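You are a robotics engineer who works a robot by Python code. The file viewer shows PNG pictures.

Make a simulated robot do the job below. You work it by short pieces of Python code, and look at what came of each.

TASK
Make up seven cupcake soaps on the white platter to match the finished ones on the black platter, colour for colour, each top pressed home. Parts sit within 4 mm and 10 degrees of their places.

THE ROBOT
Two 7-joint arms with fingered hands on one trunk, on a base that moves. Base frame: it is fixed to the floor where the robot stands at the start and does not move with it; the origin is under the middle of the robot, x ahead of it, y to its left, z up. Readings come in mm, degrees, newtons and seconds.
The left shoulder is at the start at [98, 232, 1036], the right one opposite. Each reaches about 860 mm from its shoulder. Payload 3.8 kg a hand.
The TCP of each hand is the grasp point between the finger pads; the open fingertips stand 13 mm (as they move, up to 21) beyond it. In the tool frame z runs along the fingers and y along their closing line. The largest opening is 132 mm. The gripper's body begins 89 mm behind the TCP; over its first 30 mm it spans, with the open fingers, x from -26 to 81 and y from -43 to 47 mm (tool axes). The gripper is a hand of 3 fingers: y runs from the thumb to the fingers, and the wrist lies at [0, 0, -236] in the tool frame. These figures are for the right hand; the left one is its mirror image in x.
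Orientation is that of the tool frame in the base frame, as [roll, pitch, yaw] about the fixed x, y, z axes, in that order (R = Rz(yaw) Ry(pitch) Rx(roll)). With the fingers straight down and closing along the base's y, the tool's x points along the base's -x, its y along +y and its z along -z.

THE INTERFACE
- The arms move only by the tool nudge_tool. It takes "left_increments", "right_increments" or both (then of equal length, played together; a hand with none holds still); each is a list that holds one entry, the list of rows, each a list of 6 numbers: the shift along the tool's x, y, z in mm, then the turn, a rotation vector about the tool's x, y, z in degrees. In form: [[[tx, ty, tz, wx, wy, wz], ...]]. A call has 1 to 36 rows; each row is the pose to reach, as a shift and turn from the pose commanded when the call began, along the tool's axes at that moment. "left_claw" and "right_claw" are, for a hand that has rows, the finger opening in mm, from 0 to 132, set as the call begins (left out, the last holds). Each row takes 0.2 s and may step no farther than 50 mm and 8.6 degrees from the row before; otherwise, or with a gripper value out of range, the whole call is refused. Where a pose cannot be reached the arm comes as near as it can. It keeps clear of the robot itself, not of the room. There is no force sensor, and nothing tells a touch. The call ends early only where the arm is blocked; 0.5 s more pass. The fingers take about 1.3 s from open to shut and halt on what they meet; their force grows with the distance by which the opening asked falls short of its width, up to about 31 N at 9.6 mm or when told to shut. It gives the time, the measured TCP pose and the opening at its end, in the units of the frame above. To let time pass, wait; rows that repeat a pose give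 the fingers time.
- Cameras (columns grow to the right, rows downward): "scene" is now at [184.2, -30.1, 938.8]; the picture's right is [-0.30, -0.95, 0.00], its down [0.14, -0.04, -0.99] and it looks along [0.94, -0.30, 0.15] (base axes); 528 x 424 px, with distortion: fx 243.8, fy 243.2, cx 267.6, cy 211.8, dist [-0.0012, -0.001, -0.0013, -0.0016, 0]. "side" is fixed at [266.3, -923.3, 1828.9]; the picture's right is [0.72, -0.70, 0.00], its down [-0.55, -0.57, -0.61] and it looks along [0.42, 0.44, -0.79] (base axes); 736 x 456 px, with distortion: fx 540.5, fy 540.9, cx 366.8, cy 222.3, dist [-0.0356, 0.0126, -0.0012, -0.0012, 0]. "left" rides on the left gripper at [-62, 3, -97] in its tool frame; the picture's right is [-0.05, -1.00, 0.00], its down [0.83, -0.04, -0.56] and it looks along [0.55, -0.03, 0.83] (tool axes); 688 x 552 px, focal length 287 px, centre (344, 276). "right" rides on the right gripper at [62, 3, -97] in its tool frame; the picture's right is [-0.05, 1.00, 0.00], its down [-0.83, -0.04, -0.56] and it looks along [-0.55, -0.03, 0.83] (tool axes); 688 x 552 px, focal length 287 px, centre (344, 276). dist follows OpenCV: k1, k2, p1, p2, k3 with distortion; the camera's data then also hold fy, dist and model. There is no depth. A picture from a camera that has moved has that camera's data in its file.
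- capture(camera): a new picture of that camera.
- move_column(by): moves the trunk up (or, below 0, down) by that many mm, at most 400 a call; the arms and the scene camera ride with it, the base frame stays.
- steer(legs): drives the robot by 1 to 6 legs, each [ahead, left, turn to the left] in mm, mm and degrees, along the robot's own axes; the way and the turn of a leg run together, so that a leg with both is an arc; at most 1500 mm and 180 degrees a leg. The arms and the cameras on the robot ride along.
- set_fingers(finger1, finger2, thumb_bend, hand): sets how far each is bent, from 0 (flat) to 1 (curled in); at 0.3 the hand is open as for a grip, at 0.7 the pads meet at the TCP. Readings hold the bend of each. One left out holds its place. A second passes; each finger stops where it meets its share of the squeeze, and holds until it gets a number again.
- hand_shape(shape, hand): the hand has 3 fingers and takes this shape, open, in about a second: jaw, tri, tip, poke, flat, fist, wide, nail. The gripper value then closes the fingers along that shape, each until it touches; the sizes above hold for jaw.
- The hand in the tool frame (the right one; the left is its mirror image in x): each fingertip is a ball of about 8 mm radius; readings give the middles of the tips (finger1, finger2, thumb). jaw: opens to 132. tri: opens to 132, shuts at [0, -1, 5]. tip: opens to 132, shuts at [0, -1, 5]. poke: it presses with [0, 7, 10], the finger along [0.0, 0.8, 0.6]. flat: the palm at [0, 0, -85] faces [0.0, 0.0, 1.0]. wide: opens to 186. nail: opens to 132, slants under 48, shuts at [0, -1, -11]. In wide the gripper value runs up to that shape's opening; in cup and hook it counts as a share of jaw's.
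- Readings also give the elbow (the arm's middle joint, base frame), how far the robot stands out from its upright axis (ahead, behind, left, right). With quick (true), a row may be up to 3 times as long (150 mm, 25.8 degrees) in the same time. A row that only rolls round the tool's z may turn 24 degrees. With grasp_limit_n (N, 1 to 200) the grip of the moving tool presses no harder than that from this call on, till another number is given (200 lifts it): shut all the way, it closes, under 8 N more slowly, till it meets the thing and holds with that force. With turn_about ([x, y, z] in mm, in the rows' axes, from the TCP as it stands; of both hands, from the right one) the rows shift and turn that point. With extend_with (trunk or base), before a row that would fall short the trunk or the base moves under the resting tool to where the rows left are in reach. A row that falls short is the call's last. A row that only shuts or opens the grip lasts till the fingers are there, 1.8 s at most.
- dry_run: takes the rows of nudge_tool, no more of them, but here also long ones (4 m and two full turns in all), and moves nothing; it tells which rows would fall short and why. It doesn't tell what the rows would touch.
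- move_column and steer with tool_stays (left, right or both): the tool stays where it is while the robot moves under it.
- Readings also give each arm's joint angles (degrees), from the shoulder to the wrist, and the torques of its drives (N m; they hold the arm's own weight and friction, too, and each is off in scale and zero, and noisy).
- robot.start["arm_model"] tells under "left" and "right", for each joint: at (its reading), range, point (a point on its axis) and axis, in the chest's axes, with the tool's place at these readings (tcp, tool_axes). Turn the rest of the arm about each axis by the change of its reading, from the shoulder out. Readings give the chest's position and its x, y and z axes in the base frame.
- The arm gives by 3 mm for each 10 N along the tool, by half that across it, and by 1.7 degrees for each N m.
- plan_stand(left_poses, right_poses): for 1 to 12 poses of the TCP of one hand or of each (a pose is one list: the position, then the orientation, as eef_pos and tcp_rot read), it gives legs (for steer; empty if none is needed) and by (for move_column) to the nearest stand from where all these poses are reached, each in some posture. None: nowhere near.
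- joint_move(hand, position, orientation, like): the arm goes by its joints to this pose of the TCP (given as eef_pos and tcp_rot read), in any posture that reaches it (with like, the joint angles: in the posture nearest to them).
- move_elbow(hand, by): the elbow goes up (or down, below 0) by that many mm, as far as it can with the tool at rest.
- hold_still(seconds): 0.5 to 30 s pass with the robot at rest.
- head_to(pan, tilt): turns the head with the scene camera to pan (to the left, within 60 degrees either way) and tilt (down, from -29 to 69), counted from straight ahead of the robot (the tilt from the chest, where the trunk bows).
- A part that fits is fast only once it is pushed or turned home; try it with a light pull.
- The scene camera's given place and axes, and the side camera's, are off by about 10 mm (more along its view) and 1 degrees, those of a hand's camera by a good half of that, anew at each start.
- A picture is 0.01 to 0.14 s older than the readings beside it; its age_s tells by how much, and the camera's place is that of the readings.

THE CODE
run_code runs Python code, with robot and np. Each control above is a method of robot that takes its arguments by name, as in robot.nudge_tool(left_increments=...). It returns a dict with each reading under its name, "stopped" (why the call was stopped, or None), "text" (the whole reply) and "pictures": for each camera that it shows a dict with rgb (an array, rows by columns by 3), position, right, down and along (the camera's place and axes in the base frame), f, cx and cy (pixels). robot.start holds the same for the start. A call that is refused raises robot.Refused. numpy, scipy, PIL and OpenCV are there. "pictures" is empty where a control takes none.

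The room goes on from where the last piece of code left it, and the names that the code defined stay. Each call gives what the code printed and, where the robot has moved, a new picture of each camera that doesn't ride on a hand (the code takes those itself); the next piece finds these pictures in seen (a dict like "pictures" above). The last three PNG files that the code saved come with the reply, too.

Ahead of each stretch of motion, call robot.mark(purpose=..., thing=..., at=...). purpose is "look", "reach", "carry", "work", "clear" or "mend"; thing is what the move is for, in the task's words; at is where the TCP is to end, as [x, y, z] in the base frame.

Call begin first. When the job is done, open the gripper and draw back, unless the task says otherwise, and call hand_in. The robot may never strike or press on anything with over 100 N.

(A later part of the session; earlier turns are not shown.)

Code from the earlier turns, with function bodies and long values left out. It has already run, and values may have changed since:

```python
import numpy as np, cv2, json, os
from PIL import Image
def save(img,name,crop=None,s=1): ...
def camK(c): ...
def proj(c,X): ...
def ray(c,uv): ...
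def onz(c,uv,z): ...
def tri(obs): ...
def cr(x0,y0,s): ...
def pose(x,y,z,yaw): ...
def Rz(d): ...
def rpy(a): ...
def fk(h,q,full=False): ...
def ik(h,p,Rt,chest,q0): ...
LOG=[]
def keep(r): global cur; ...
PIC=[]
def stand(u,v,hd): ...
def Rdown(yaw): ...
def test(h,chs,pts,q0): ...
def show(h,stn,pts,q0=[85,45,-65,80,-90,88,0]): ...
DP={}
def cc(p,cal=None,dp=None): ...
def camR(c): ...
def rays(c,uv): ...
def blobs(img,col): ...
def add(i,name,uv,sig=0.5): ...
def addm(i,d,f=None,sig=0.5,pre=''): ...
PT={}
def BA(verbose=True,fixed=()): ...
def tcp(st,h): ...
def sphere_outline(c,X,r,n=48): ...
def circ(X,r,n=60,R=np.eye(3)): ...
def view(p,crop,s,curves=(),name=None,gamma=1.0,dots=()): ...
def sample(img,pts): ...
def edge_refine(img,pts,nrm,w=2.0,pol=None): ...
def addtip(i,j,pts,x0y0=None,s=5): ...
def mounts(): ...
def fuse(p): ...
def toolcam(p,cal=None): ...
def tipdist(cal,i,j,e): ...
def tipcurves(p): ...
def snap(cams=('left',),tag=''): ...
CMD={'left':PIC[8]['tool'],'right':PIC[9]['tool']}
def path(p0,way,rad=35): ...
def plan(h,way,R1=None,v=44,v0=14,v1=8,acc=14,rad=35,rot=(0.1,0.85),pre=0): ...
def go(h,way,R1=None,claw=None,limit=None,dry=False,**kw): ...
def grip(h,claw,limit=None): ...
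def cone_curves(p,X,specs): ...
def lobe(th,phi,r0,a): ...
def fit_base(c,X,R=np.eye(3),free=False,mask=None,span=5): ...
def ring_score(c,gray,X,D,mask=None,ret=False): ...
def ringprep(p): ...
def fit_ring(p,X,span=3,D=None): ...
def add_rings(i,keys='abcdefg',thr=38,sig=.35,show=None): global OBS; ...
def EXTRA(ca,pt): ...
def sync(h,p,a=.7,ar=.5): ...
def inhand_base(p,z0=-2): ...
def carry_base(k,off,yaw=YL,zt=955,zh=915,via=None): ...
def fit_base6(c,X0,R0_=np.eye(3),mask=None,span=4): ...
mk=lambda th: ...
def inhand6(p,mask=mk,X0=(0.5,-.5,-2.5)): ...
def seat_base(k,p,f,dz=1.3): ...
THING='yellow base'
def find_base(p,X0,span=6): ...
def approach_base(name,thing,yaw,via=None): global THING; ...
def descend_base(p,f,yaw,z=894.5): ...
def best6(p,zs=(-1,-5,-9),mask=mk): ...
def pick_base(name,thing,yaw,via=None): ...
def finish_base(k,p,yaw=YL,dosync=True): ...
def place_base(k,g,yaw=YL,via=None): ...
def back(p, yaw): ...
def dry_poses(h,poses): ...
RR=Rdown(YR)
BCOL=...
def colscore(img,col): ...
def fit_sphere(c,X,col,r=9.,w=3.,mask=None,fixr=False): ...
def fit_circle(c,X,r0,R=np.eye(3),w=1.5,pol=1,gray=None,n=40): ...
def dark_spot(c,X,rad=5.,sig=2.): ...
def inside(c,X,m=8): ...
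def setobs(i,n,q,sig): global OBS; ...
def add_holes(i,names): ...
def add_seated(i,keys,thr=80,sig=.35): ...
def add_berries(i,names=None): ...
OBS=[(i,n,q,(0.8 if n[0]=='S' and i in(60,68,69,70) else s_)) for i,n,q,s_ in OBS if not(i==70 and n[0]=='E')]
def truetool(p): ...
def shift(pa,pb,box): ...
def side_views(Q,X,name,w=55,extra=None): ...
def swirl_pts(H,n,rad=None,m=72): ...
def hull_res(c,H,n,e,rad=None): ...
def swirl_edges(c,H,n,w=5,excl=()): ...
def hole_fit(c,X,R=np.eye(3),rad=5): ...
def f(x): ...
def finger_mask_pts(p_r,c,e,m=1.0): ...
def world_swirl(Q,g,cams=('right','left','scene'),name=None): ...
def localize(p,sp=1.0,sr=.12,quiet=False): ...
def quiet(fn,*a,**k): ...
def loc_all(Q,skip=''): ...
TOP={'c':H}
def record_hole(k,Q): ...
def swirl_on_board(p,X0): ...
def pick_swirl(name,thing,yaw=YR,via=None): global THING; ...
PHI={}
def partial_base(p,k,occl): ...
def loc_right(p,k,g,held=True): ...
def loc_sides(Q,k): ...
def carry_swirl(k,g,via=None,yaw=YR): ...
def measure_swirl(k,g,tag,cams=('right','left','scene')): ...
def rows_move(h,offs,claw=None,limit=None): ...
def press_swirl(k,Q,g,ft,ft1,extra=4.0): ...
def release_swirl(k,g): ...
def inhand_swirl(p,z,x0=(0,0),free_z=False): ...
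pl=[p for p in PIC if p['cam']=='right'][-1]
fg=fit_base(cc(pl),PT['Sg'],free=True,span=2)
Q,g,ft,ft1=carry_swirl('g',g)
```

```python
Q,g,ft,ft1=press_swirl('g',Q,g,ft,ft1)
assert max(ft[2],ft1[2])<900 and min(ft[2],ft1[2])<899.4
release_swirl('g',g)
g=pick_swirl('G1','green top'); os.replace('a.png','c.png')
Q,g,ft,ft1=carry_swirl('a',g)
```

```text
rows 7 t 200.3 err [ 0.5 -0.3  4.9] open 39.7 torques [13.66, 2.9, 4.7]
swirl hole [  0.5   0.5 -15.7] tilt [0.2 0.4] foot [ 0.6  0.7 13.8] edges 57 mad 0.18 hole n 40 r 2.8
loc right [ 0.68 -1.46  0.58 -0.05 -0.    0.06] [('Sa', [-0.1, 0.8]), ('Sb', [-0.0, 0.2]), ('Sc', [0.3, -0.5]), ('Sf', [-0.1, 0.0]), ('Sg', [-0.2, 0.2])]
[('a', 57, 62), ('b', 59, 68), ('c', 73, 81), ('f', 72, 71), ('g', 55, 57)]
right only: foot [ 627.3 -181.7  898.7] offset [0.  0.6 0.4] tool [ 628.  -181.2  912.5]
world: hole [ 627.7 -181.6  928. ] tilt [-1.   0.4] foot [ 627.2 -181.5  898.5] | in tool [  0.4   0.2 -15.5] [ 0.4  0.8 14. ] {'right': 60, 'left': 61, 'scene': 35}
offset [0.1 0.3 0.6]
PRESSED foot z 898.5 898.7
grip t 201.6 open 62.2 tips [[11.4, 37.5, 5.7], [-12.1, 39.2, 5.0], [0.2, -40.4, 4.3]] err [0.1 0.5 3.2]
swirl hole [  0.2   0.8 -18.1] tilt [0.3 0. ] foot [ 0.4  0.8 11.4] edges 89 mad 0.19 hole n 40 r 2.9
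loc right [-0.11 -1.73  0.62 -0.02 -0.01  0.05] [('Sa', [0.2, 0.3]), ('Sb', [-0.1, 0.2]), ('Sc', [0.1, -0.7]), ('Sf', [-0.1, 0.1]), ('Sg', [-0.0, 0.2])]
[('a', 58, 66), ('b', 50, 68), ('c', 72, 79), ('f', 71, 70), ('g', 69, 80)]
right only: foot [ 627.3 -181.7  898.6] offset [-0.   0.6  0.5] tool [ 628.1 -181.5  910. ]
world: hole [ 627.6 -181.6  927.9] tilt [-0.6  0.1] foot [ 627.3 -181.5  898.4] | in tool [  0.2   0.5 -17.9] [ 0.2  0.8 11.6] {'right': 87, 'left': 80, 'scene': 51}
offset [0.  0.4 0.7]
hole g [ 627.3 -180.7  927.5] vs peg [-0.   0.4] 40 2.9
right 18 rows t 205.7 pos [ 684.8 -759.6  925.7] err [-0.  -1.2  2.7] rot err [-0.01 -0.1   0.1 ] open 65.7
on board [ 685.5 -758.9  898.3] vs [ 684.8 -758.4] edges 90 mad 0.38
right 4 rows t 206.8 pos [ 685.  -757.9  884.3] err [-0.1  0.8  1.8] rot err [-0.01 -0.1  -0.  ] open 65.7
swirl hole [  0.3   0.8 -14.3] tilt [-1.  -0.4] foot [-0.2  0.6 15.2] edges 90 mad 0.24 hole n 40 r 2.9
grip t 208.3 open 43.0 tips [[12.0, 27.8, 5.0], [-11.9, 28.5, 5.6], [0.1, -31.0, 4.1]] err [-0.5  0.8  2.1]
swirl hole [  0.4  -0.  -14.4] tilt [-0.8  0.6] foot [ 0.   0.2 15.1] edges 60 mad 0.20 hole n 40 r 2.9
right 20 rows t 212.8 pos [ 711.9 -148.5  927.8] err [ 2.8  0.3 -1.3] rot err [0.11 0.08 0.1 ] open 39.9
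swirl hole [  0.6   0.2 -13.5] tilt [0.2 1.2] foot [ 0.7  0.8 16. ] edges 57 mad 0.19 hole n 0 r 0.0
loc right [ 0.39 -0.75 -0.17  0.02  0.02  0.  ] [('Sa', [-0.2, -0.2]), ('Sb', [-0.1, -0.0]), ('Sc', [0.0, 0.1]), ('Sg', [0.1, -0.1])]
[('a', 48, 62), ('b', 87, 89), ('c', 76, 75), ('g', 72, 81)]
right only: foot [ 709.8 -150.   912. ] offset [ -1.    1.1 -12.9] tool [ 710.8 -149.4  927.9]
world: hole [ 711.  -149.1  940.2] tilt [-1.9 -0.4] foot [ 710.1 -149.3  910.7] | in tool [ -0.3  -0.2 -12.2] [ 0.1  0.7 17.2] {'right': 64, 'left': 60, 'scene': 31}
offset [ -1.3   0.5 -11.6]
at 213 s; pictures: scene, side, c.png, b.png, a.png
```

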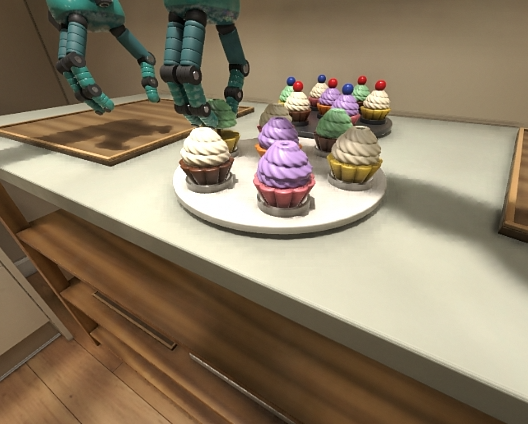

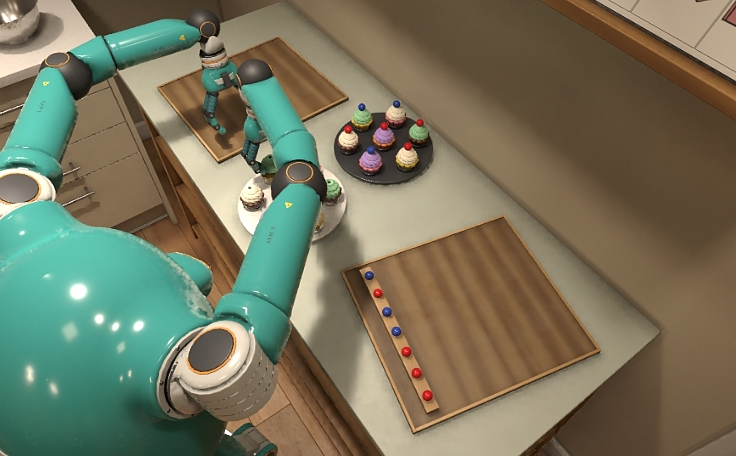

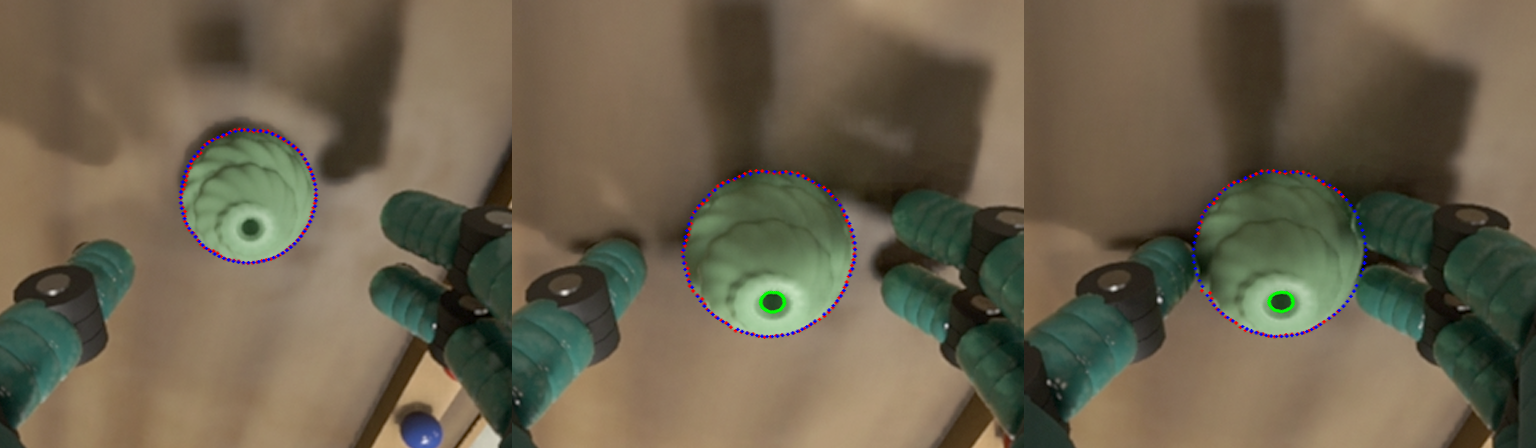

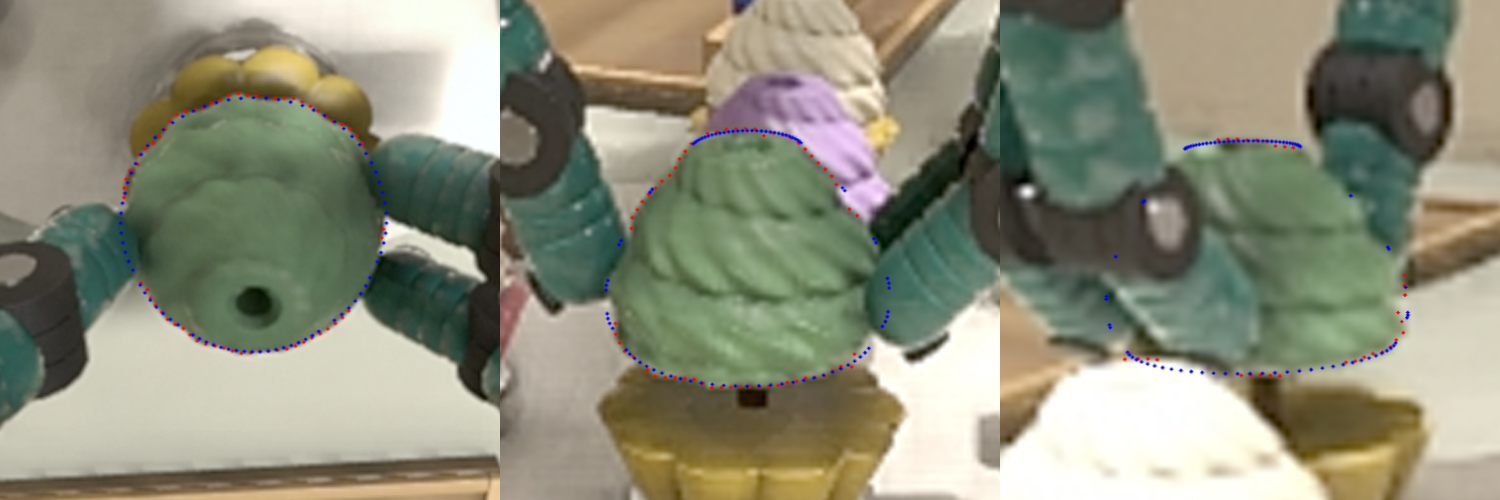

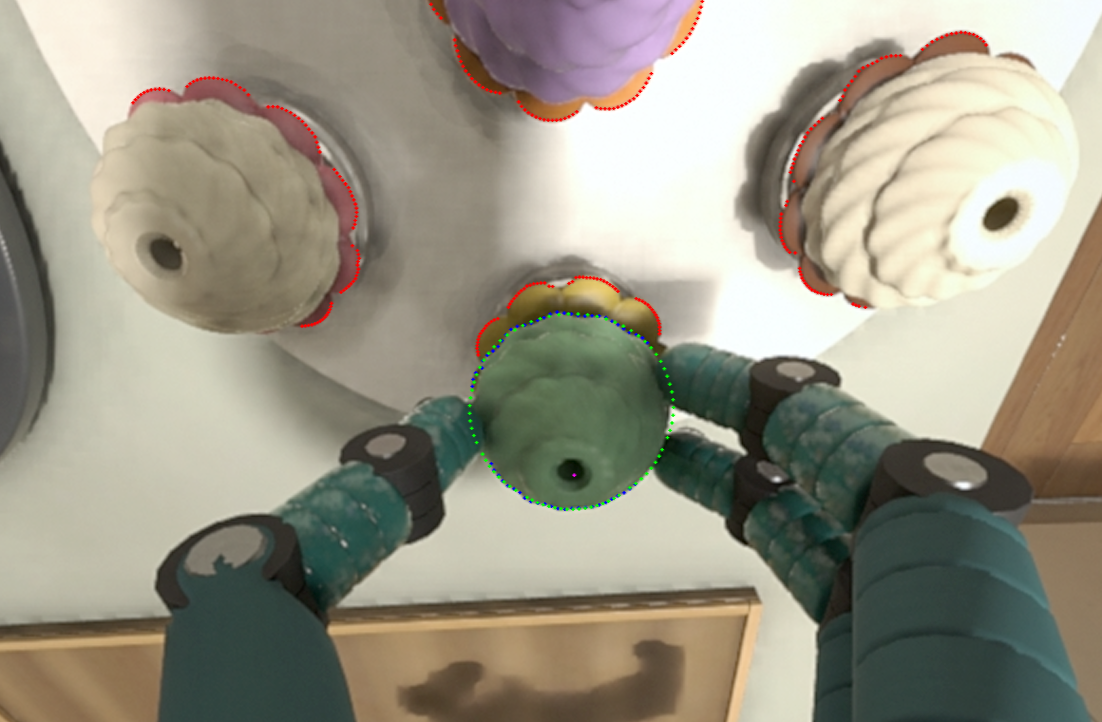

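```python
Q,g,ft,ft1=press_swirl('a',Q,g,ft,ft1)
assert max(ft[2],ft1[2])<900 and min(ft[2],ft1[2])<899.4
release_swirl('a',g); print(TOP)
view(PIC[10],(450,110,528,170),12,name='c.png')
```

```text
rows 7 t 214.3 err [-0.3 -1.2  4.6] open 40.0 torques [14.41, 3.43, 3.63]
swirl hole [  0.3   0.2 -13.6] tilt [-0.2  1.2] foot [ 0.2  0.8 15.9] edges 57 mad 0.20 hole n 0 r 0.0
loc right [ 0.26  0.15  0.98  0.01 -0.02  0.02] [('Sa', [-0.2, -0.7]), ('Sb', [0.0, 0.1]), ('Sc', [0.1, -0.0]), ('Sg', [-0.0, 0.1])]
[('a', 53, 57), ('b', 82, 85), ('c', 74, 73), ('g', 78, 81)]
right only: foot [ 708.6 -148.7  899.1] offset [ 0.2 -0.1 -0. ] tool [ 709.5 -148.7  915. ]
world: hole [ 709.7 -149.2  928.1] tilt [-1.7  1.9] foot [ 708.8 -148.2  898.7] | in tool [  0.3  -0.3 -13.1] [-0.3  0.7 16.4] {'right': 62, 'left': 60, 'scene': 30}
offset [ 0.  -0.6  0.4]
PRESSED foot z 898.7 899.1
grip t 215.5 open 61.7 tips [[12.1, 39.7, 5.3], [-12.8, 38.6, 5.0], [-0.9, -40.4, 3.7]] err [1.1 0.6 2.5]
swirl hole [  0.9   0.3 -16.7] tilt [ 0.7 -0.9] foot [ 1.3 -0.2 12.8] edges 85 mad 0.25 hole n 0 r 0.0
loc right [ 0.79 -0.65  0.83  0.05  0.02 -0.02] [('Sa', [-0.0, -0.5]), ('Sb', [0.0, 0.3]), ('Sc', [0.0, -0.1]), ('Sg', [-0.0, 0.2])]
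[('a', 69, 81), ('b', 82, 87), ('c', 74, 73), ('g', 76, 80)]
right only: foot [ 709.  -149.2  898.9] offset [-0.2  0.4  0.2] tool [ 709.1 -147.9  911.7]
world: hole [ 708.1 -149.4  927.6] tilt [2.3 2. ] foot [ 709.3 -148.3  898.2] | in tool [  1.6   0.8 -16. ] [ 0.4 -0.3 13.5] {'right': 88, 'left': 82, 'scene': 43}
offset [-0.4 -0.5  0.9]
hole a [ 708.8 -146.2  927.5] vs peg [-0.   2.6] 32 4.2
{'c': array([ 696.5, -236.7,  928.1]), 'e': array([ 682.9, -323.9,  928.3]), 'd': array([ 764.9, -290.9,  927.8]), 'f': array([ 614. , -267.5,  927.5]), 'b': array([ 778.1, -203.5,  927.9]), 'g': array([ 627.3, -181.5,  927.9]), 'a': array([ 709.3, -148.3,  927.7])}
at 216 s; pictures: scene, side, b.png, a.png, c.png
```

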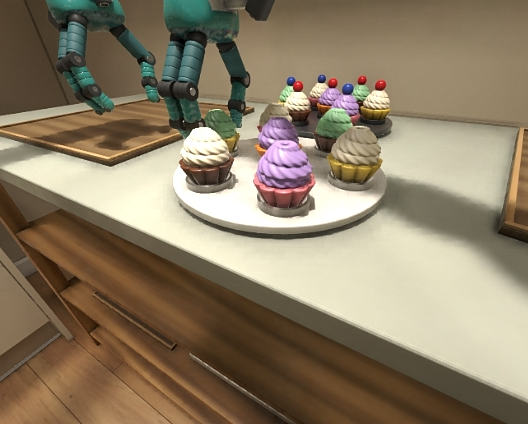

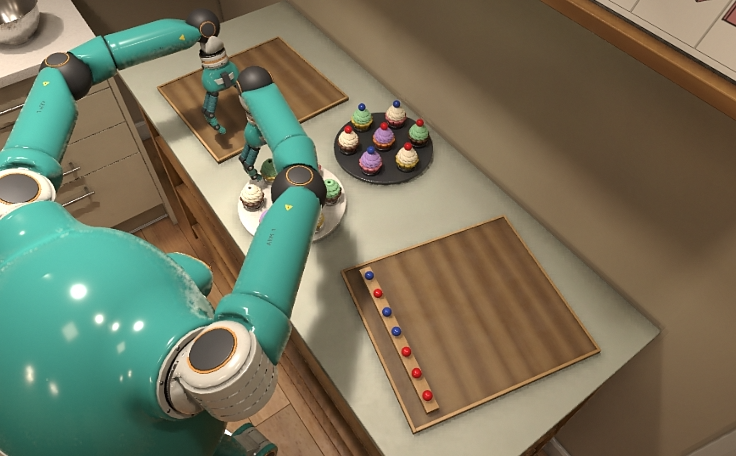

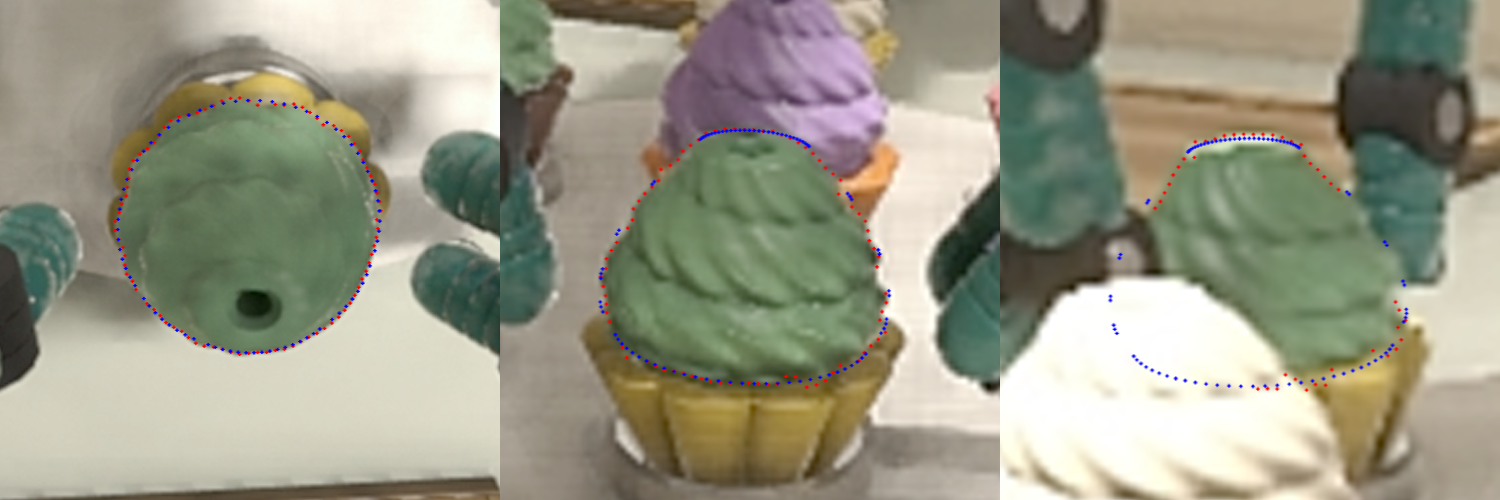

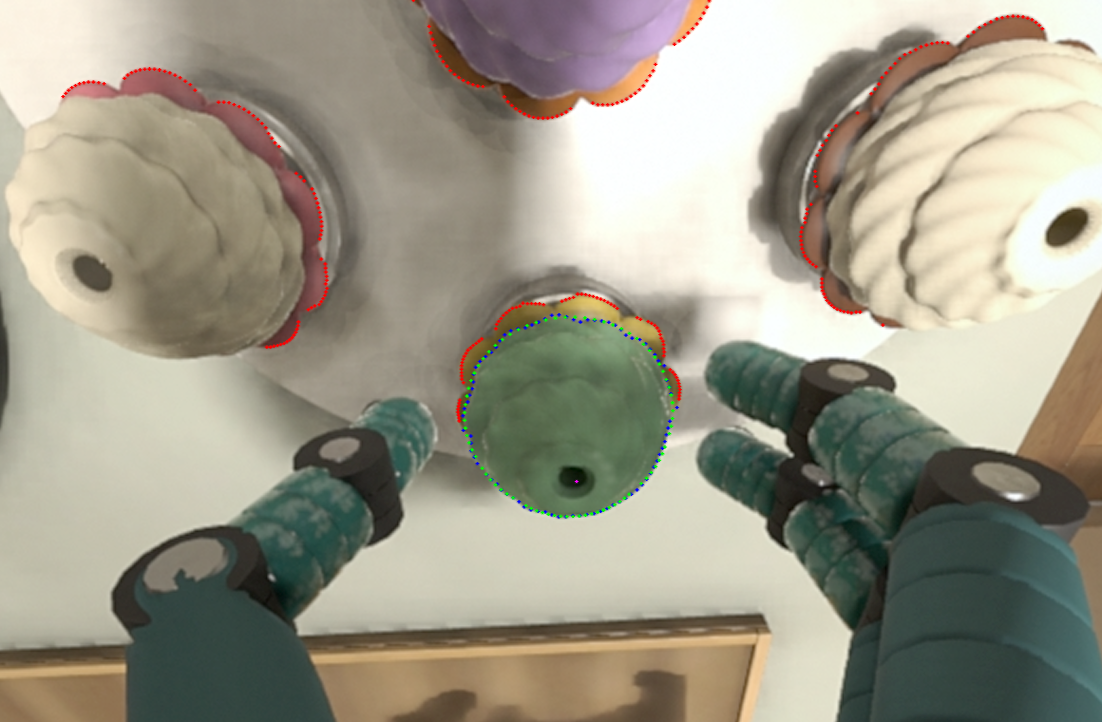

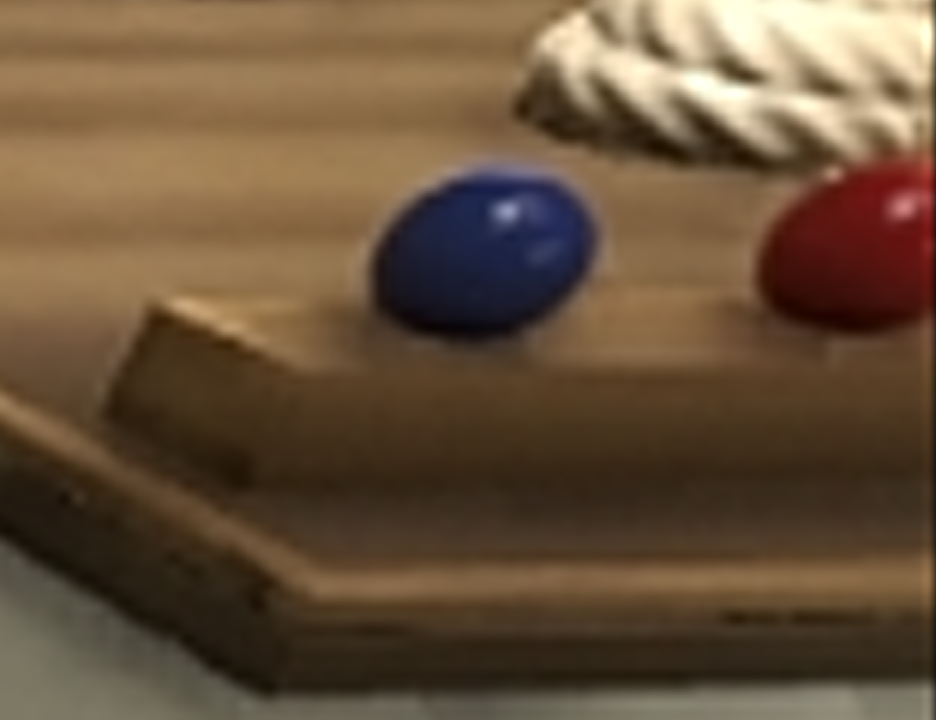

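```python
YB=255.; RB=Rdown(YB); BOFF=np.array([0,2.4,5.0])
print(dry_poses('right',[([709,-149,965],RR)]+[([*PT[n][:2],z],RB) for n in('E1','E4','E7') for z in(960,895,960)]).split('\n')[0])
LEFT_B=['E%d'%i for i in range(1,8)]
def loc_rail(p):
    i=p['id']; DP[i]=np.zeros(6); cu=[]
    for it in range(2):
        c=cc(p); cu=[]
        for n in LEFT_B:
            if not inside(c,PT[n],5) or proj(c,PT[n])[0,1]>495: continue
            f=fit_sphere(c,PT[n],BCOL[n],8.45,w=6 if it==0 else 2.5,fixr=True)
            if f and f['n']>=26: setobs(i,n,f['q'],.35); cu.append(f['uv'])
        localize(p,quiet=it==0)
    return cu
def hover_berry(n,thing,ztop=968):
    global THING; THING=thing
    X=PT[n]-RB@BOFF; p0=CMD['right'][0]
    robot.mark(purpose='reach',thing=thing,at=[float(v) for v in X])
    r=go('right',[[p0[0],p0[1],ztop],[X[0],X[1],955],[X[0],X[1],925]],RB,rad=20,v0=14,v1=9,rot=(.2,.85)); assert not r['stopped']
    p=snap(('right',),'hover'+n)['right']; cu=loc_rail(p); t,R=truetool(p); print('tool',t,'cmd',CMD['right'][0])
    assert any(o[0]==p['id'] and o[1]==n for o in OBS)
    return p,cu
p,cu=hover_berry('E1','blue berry')
view(p,(0,0,688,552),1.7,[np.vstack(cu)],'a.png',gamma=.8)
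f=fit_sphere(cc(p),PT['E1'],'b',8.45); print(f['r'],f['n']); f=fit_sphere(cc(p),PT['E2'],'r',8.45); print(f['r'],f['n'])
```

```text
every row is in reach
right 13 rows t 218.6 pos [ 679.1 -511.   926.7] err [0.9 0.4 1.7] rot err [-0.34 -0.12  0.2 ] open 62.3
loc right [ 0.01 -1.45 -0.33  0.04  0.02 -0.04] [('E1', [0.2, -0.0]), ('E2', [-0.2, -0.1])]
tool [ 678.2 -511.9  926.2] cmd [ 678.2 -511.4  925. ]
8.693103317363384 46
8.744471327287826 48
at 219 s; pictures: scene, side, a.png
```

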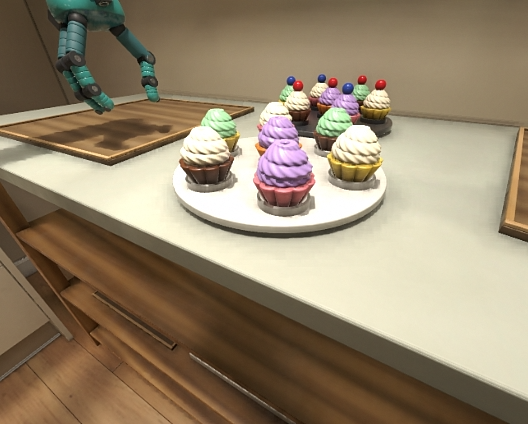

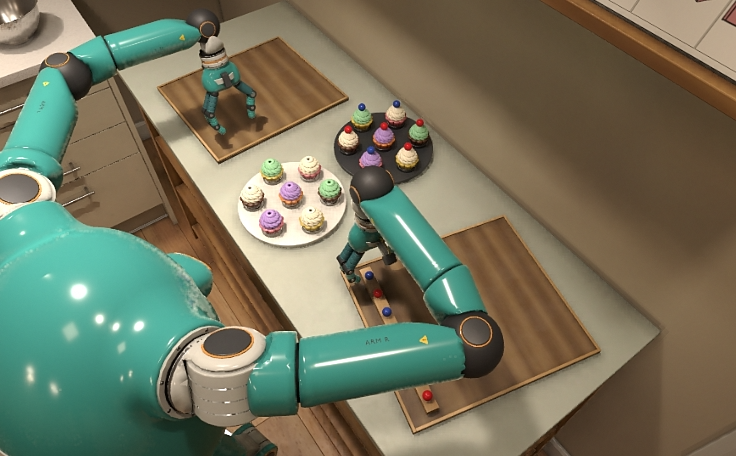

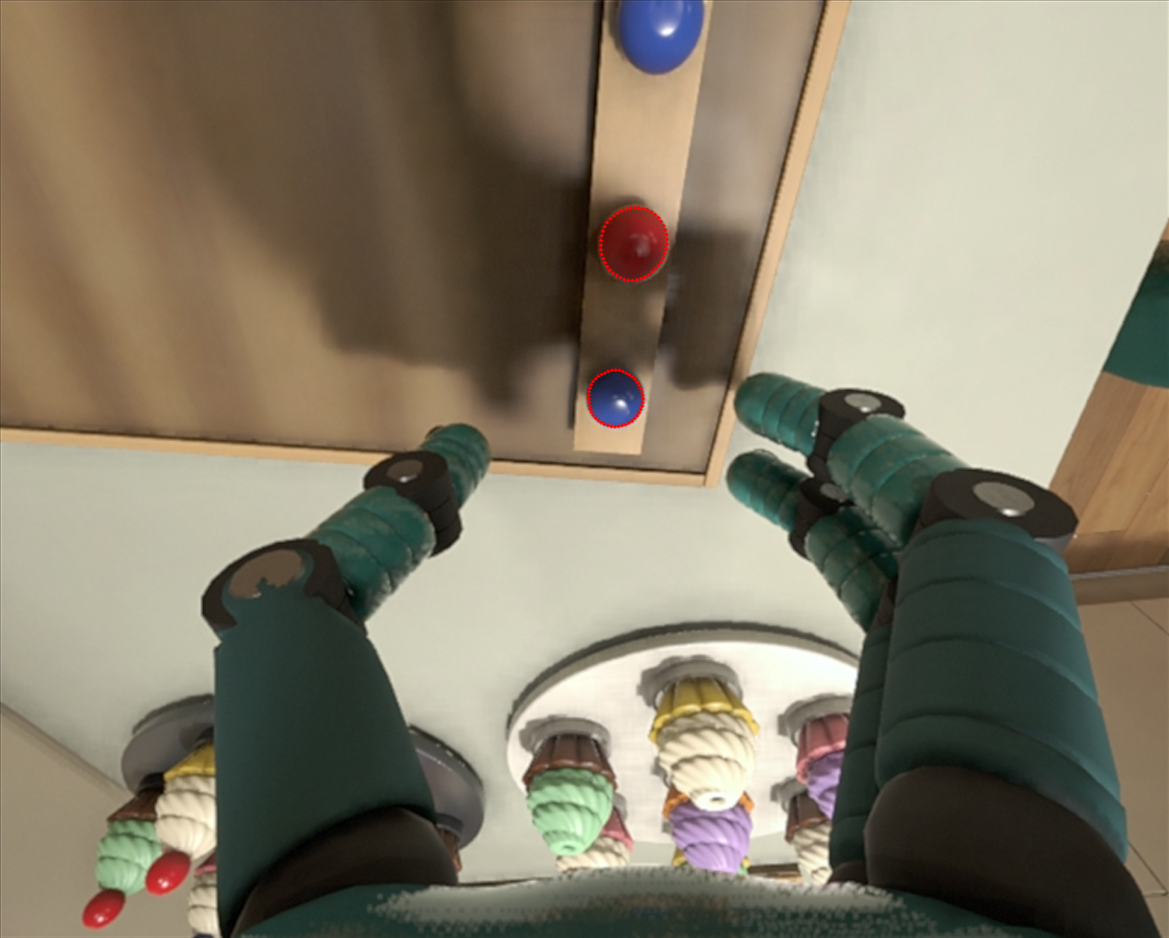

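```python
RBERRY=8.7
def berry_tool(p,col,X0=BOFF,w=8):
    c=toolcam(p); f=fit_sphere(c,X0,col,RBERRY,w=w); f=fit_sphere(c,f['X'],col,RBERRY,w=2)
    Xs=c['position']+(f['X']-c['position'])*RBERRY/f['r']; print('berry in tool: ray point',f['X'],'by size',Xs,'r %.2f'%f['r'],'n',f['n']); f['Xs']=Xs; return f
def descend_berry(n,p):
    t,R=truetool(p); c0,R0_=CMD['right']; CMD['right']=(c0+np.array([.85,.85,.7])*(t-c0),R0_); sync('right',p,0,.4)
    X=PT[n]-RB@BOFF
    r=go('right',[[X[0],X[1],912],X],RB,claw=30,rad=8,v0=7,acc=3,v1=5)
    p=snap(('right',),'at'+n)['right']; cu=loc_rail(p); t,R=truetool(p); b=R.T@(PT[n]-t); print('berry by localisation',b,r['right_fingertips'])
    f=berry_tool(p,BCOL[n],b); return p,b,f
p,b,f=descend_berry('E1',p)
view(p,(270,170,460,340),5,[f['uv']]+tipcurves(p),'a.png',gamma=.7)
```

```text
right 5 rows t 219.9 pos [ 677.3 -510.2  895. ] err [-0.9  1.2 -0.6] rot err [ 0.03  0.1  -0.1 ] open 31.5
loc right [-0.01 -0.55 -0.06  0.01  0.03 -0.05] [('E1', [0.3, 0.0]), ('E2', [-0.3, -0.0])]
berry by localisation [0.  1.1 4.7] [[12.0, 22.6, 5.5], [-11.9, 23.2, 5.0], [0.1, -24.6, 3.8]]
berry in tool: ray point [0.  0.9 4.7] by size [-0.8  1.   6. ] r 8.60 n 34
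at 220 s; pictures: scene, side, a.png
```

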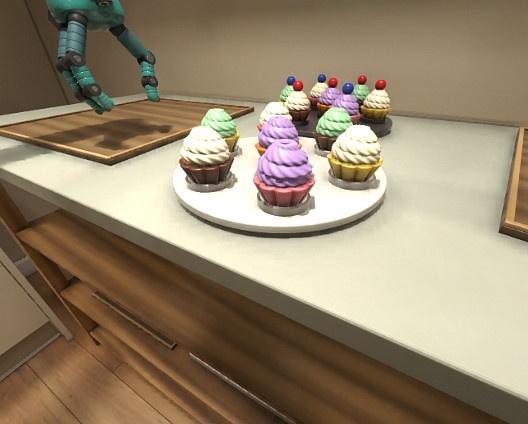

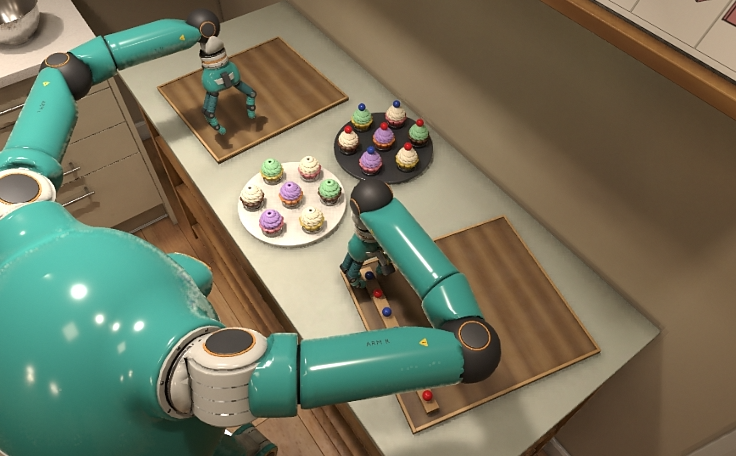

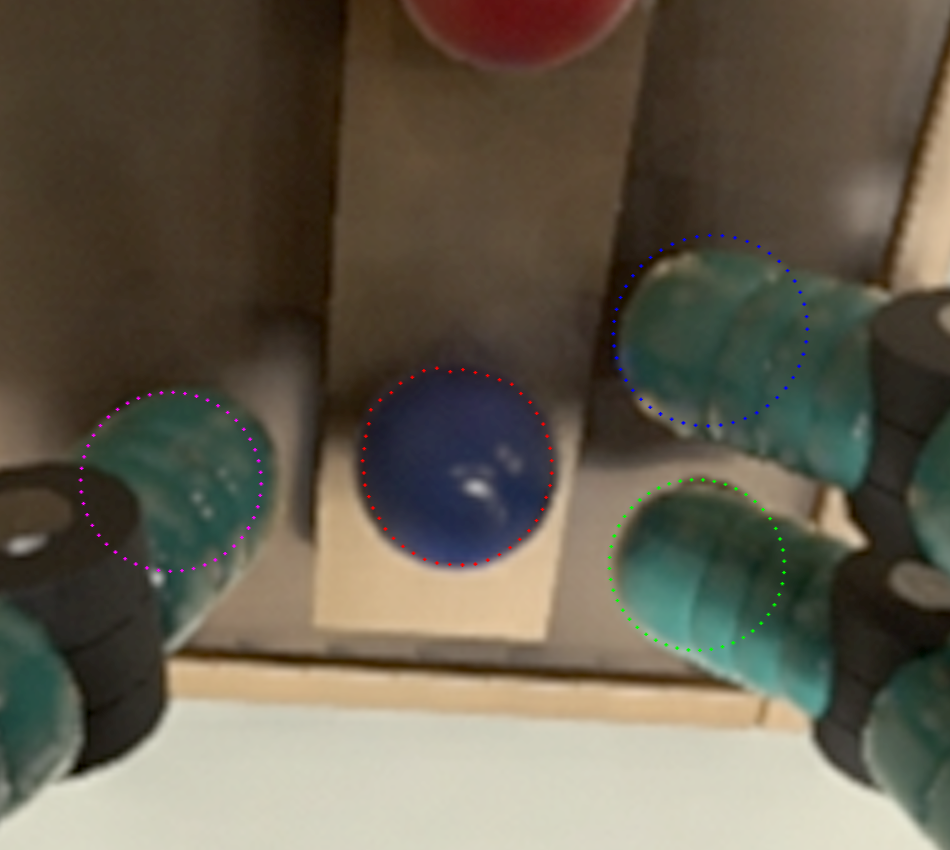

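```python
r=grip('right',0,7.5)
p=snap(('right',),'gripE1')['right']; cu=loc_rail(p); t,R=truetool(p); b=R.T@(PT['E1']-t); print(b); f=berry_tool(p,'b',b)
view(p,(270,170,460,340),5,[f['uv']]+tipcurves(p),'a.png',gamma=.7)
```

```text
grip t 221.4 open 12.6 tips [[11.7, 16.7, 4.6], [-12.3, 12.3, 5.1], [-0.2, -12.9, 3.1]] err [-1.4  1.3 -0.2]
loc right [-0.06 -0.54 -0.21  0.02 -0.   -0.  ] [('E2', [-0.0, -0.0])]
[-0.1  0.8  5.2]
berry in tool: ray point [0.7 2.8 5.6] by size [1.3 2.8 4.7] r 8.77 n 24
at 221 s; pictures: scene, side, a.png
```

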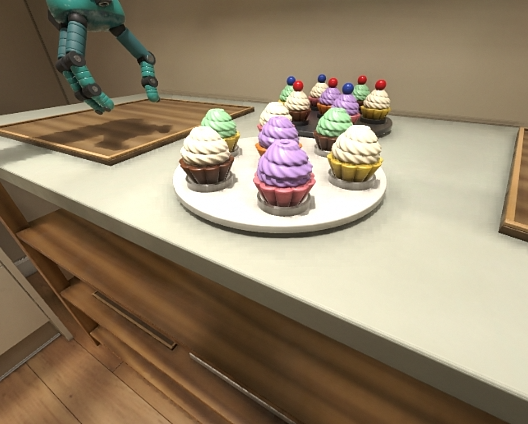

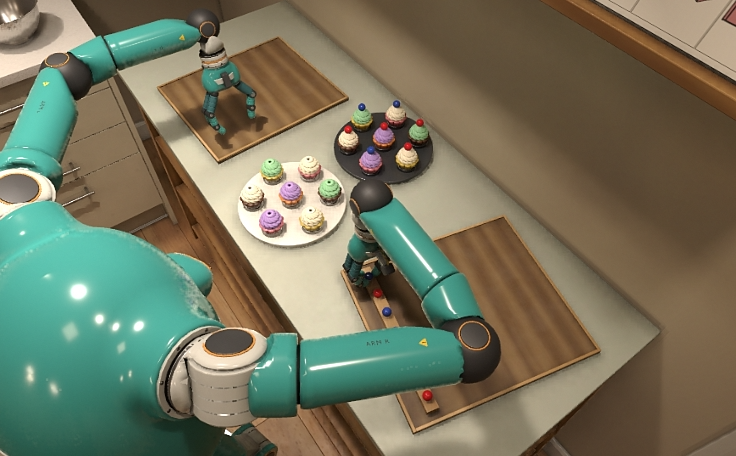

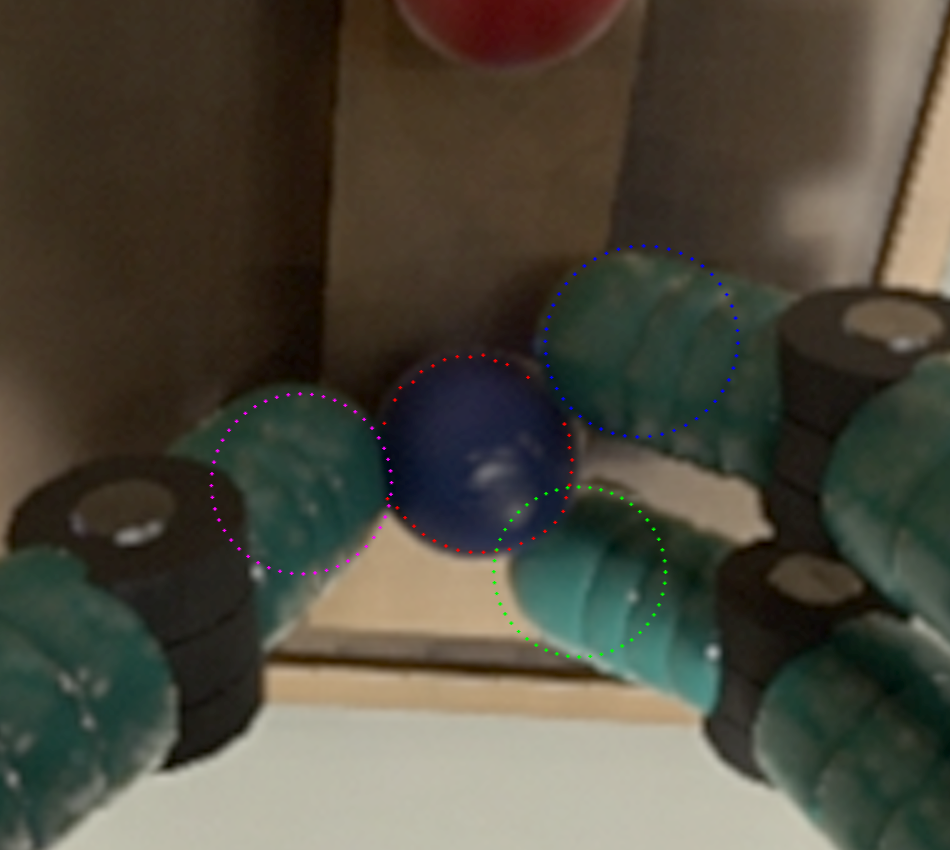

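```python
def carry_berry(k,b,zc=958.,ztr=972.,R1=None):
    R1=RB if R1 is None else R1
    p0=CMD['right'][0]; X=np.r_[PT['S'+k][:2],zc]-R1@b
    robot.mark(purpose='carry',thing=THING,at=[float(X[0]),float(X[1]),942.5])
    r=go('right',[[p0[0],p0[1],950],[.5*(p0[0]+X[0]),.5*(p0[1]+X[1]),ztr],[X[0],X[1],ztr],X],R1,rad=20,v0=5,v1=5,acc=8); assert not r['stopped']
    return snap(('right','scene','left'),'bhov_'+k)
Q=carry_berry('a',np.array([1,2.8,5.2]))
p=Q['right']; f=berry_tool(p,'b',np.array([1,2.8,5.2]),w=4); print(LOG[-1]['right_fingertips'])
view(p,(270,170,460,340),5,[f['uv']],'a.png',gamma=.7)
side_views(Q,PT['Sa']+[0,0,48],'b.png',w=32)
```

```text
right 15 rows t 224.9 pos [ 711.6 -147.8  965. ] err [-0.2  0.8  1.8] rot err [ 0.04 -0.22 -0.1 ] open 10.4
berry in tool: ray point [1.1 3.  5.2] by size [1.5 3.  4.4] r 8.76 n 26
[[12.5, 14.0, 5.6], [-11.7, 12.2, 4.6], [-0.2, -12.7, 4.2]]
at 225 s; pictures: scene, side, a.png, b.png
```

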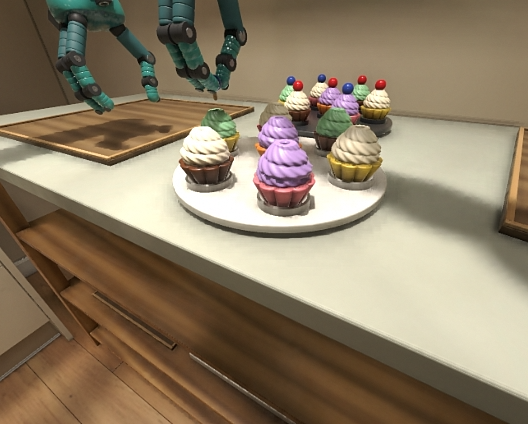

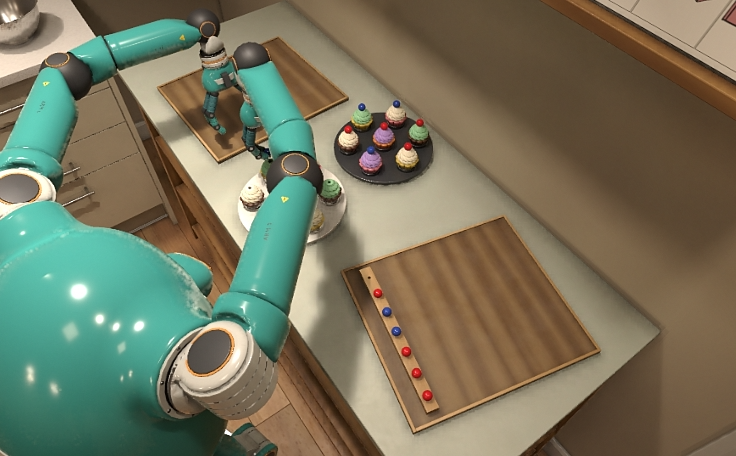

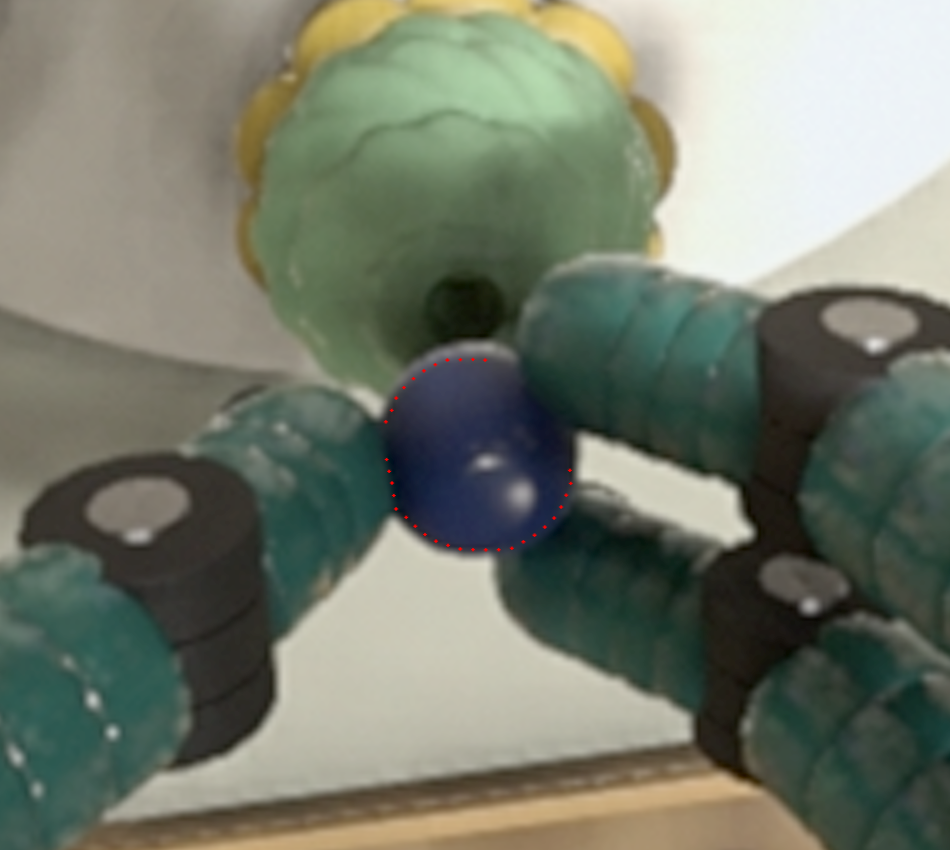

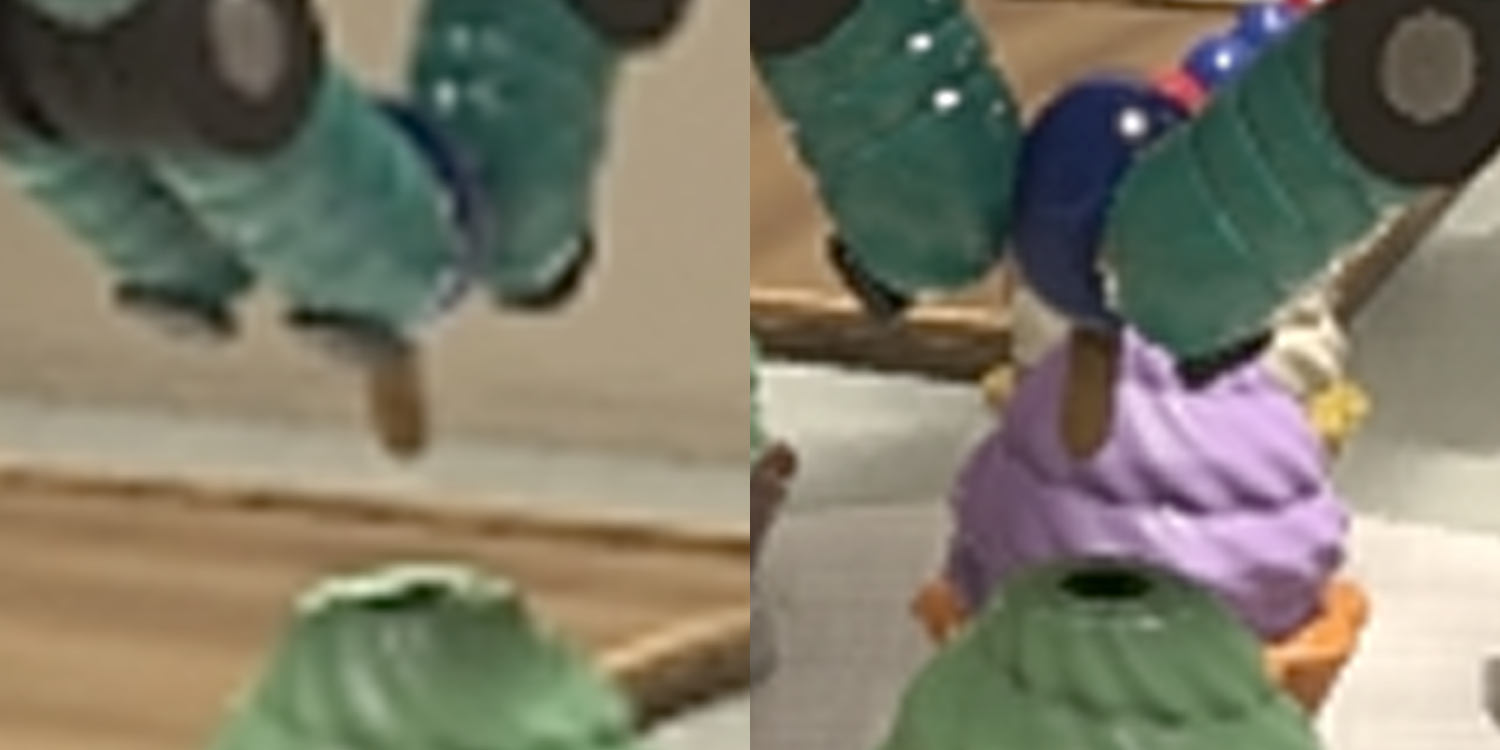

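```python
def side_views2(Q,X,name,w=26,extra=()):
    global SV; SV={}; ims=[]
    for k in ('scene','left'):
        c=cc(Q[k]); q=proj(c,X)[0]; h=int(round(w*c['f']/((X-c['position'])@c['along']))); x0,y0=int(round(q[0]))-h,int(round(q[1]))-h; s=750/(2*h)
        im=view(Q[k],(x0,y0,x0+2*h,y0+2*h),s+1e-6,[proj(c,e) for e in extra],gamma=.75)[:750,:750]
        SV[k]=(lambda x0,y0,s,k:(lambda u,v:np.array(cr(x0,y0,s)(*((1499-u,749-v) if k=='left' else (u,v))))))(x0,y0,s,k)
        ims.append(im[::-1,::-1] if k=='left' else im)
    Image.fromarray(np.hstack(ims)).save(name)
def loc_berry_views(Q,k):
    p=Q['right']; cu=loc_right(p,k,None,held=False)
    quiet(add_berries,Q['scene']['id'],[n for n in BCOL if n[0]=='K']); localize(Q['scene'],quiet=True)
    # left camera: outlines of the two nearest bases and a finished berry
    pl=Q['left']; quiet(add_berries,pl['id'],['Kf']); localize(pl,.6,.08,quiet=True)
    return cu
cu=loc_berry_views(Q,'a')
t,R=truetool(Q['right']); Bc=t+R@f['X']; print('berry centre',Bc,'tool',t)
c=cc(Q['right']); h=hole_fit(c,np.r_[PT['Sa'][:2],928.8]); print(h['X'],h['n'],h['r'],PT['Sa'])
side_views2(Q,PT['Sa']+[0,0,43],'b.png',extra=[np.array([np.r_[PT['Sa'][:2],z] for z in (930.3,935,940,945,950)]),np.array([Bc-[0,0,d] for d in (0,10,15,20)])])
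```

```text
loc right [-0.42 -0.44  0.09  0.01 -0.01 -0.04] [('Sa', [0.4, -0.0]), ('Sb', [-0.1, -0.1]), ('Sc', [-0.0, 0.2]), ('Sg', [-0.0, -0.1])]
[('a', 53, 81), ('b', 83, 88), ('c', 79, 78), ('g', 67, 89)]
berry centre [ 708.8 -148.2  959.3] tool [ 712.  -148.   964.5]
[ 708.1 -147.6  928.8] 30 3.7488466738052093 [ 708.8 -148.8  899. ]
at 225 s; pictures: b.png
```

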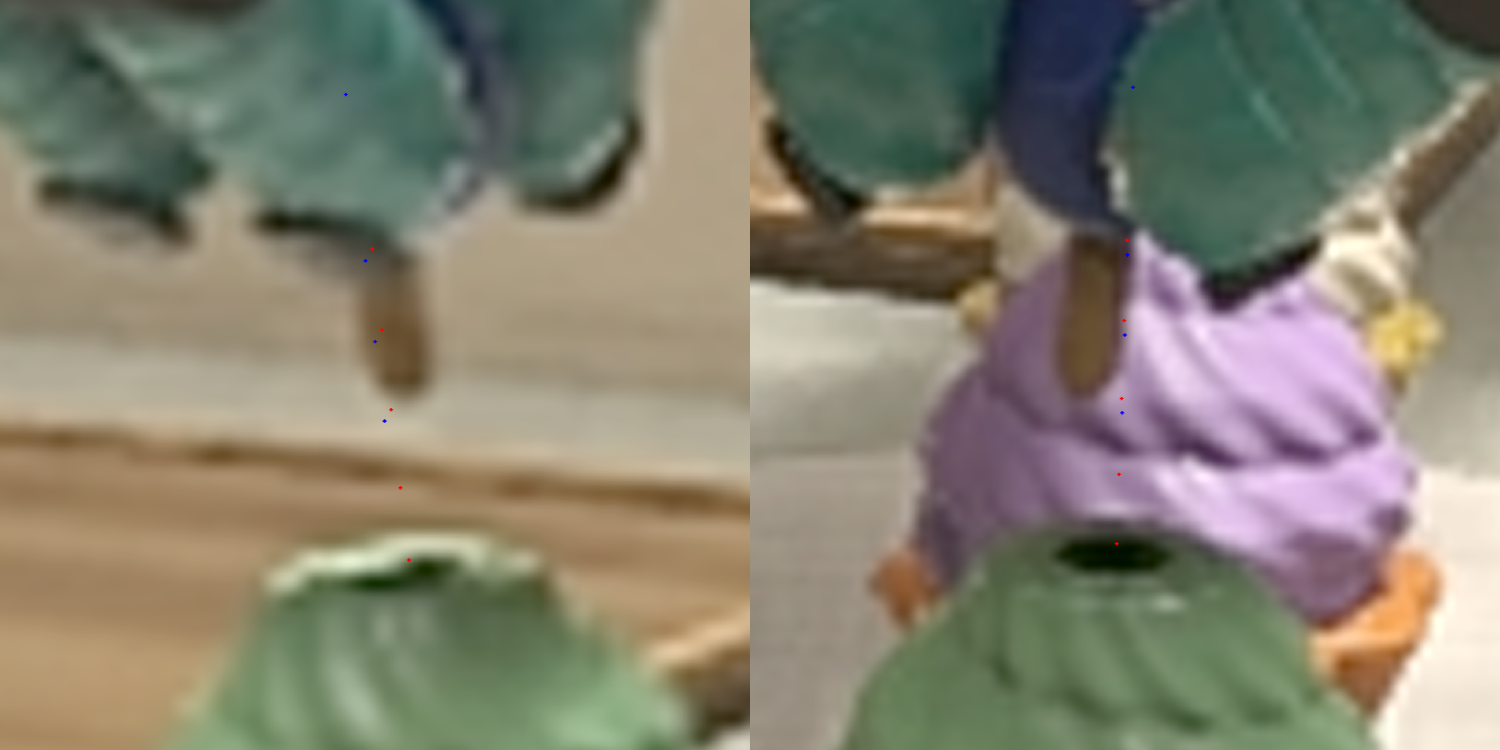

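```python
cS,cL,cR=cc(Q['scene']),cc(Q['left']),cc(Q['right'])
tip,e=tri([(cS,SV['scene'](402,390)),(cL,SV['left'](1087,388))]); hole,e2=tri([(cS,SV['scene'](405,565)),(cL,SV['left'](1112,555))]); print('tip',tip,e,'hole',hole,e2)
fl=fit_sphere(cL,Bc,'b',8.8,w=2,fixr=True); print(fl['n'],fl['X'])
Bt,e3=tri([(cL,fl['q']),(cR,proj(toolcam(Q['right']),f['X'])[0])]); print('centre',Bt,e3)
d=tip-Bt; print(d,np.linalg.norm(d),np.degrees(np.arcsin(d[:2]/np.linalg.norm(d))))
side_views2(Q,Bt-[0,0,6],'b.png',w=18,extra=[np.array([Bt+d*s for s in np.linspace(0,1,9)])])
im=np.array(Image.open('b.png')); 
for x,y in fl['uv']: pass
view(Q['left'],(fl['q'][0]-18,fl['q'][1]-30,fl['q'][0]+18,fl['q'][1]+16),18,[fl['uv'],sphere_outline(cL,Bt,9)],'a.png',gamma=.7)
```

```text
tip [ 711.3 -148.4  940.8] [array([-0.,  0.]), array([0., 0.])] hole [ 709.2 -148.2  929.8] [array([-0. ,  0.1]), array([0. , 0.1])]
27 [ 709.1 -148.3  959.4]
centre [ 708.9 -148.3  959.4] [array([-0.2, -0. ]), array([-0.3,  0.1])]
[  2.3  -0.1 -18.5] 18.685363709897597 [ 7.1 -0.3]
at 225 s; pictures: b.png, a.png
```

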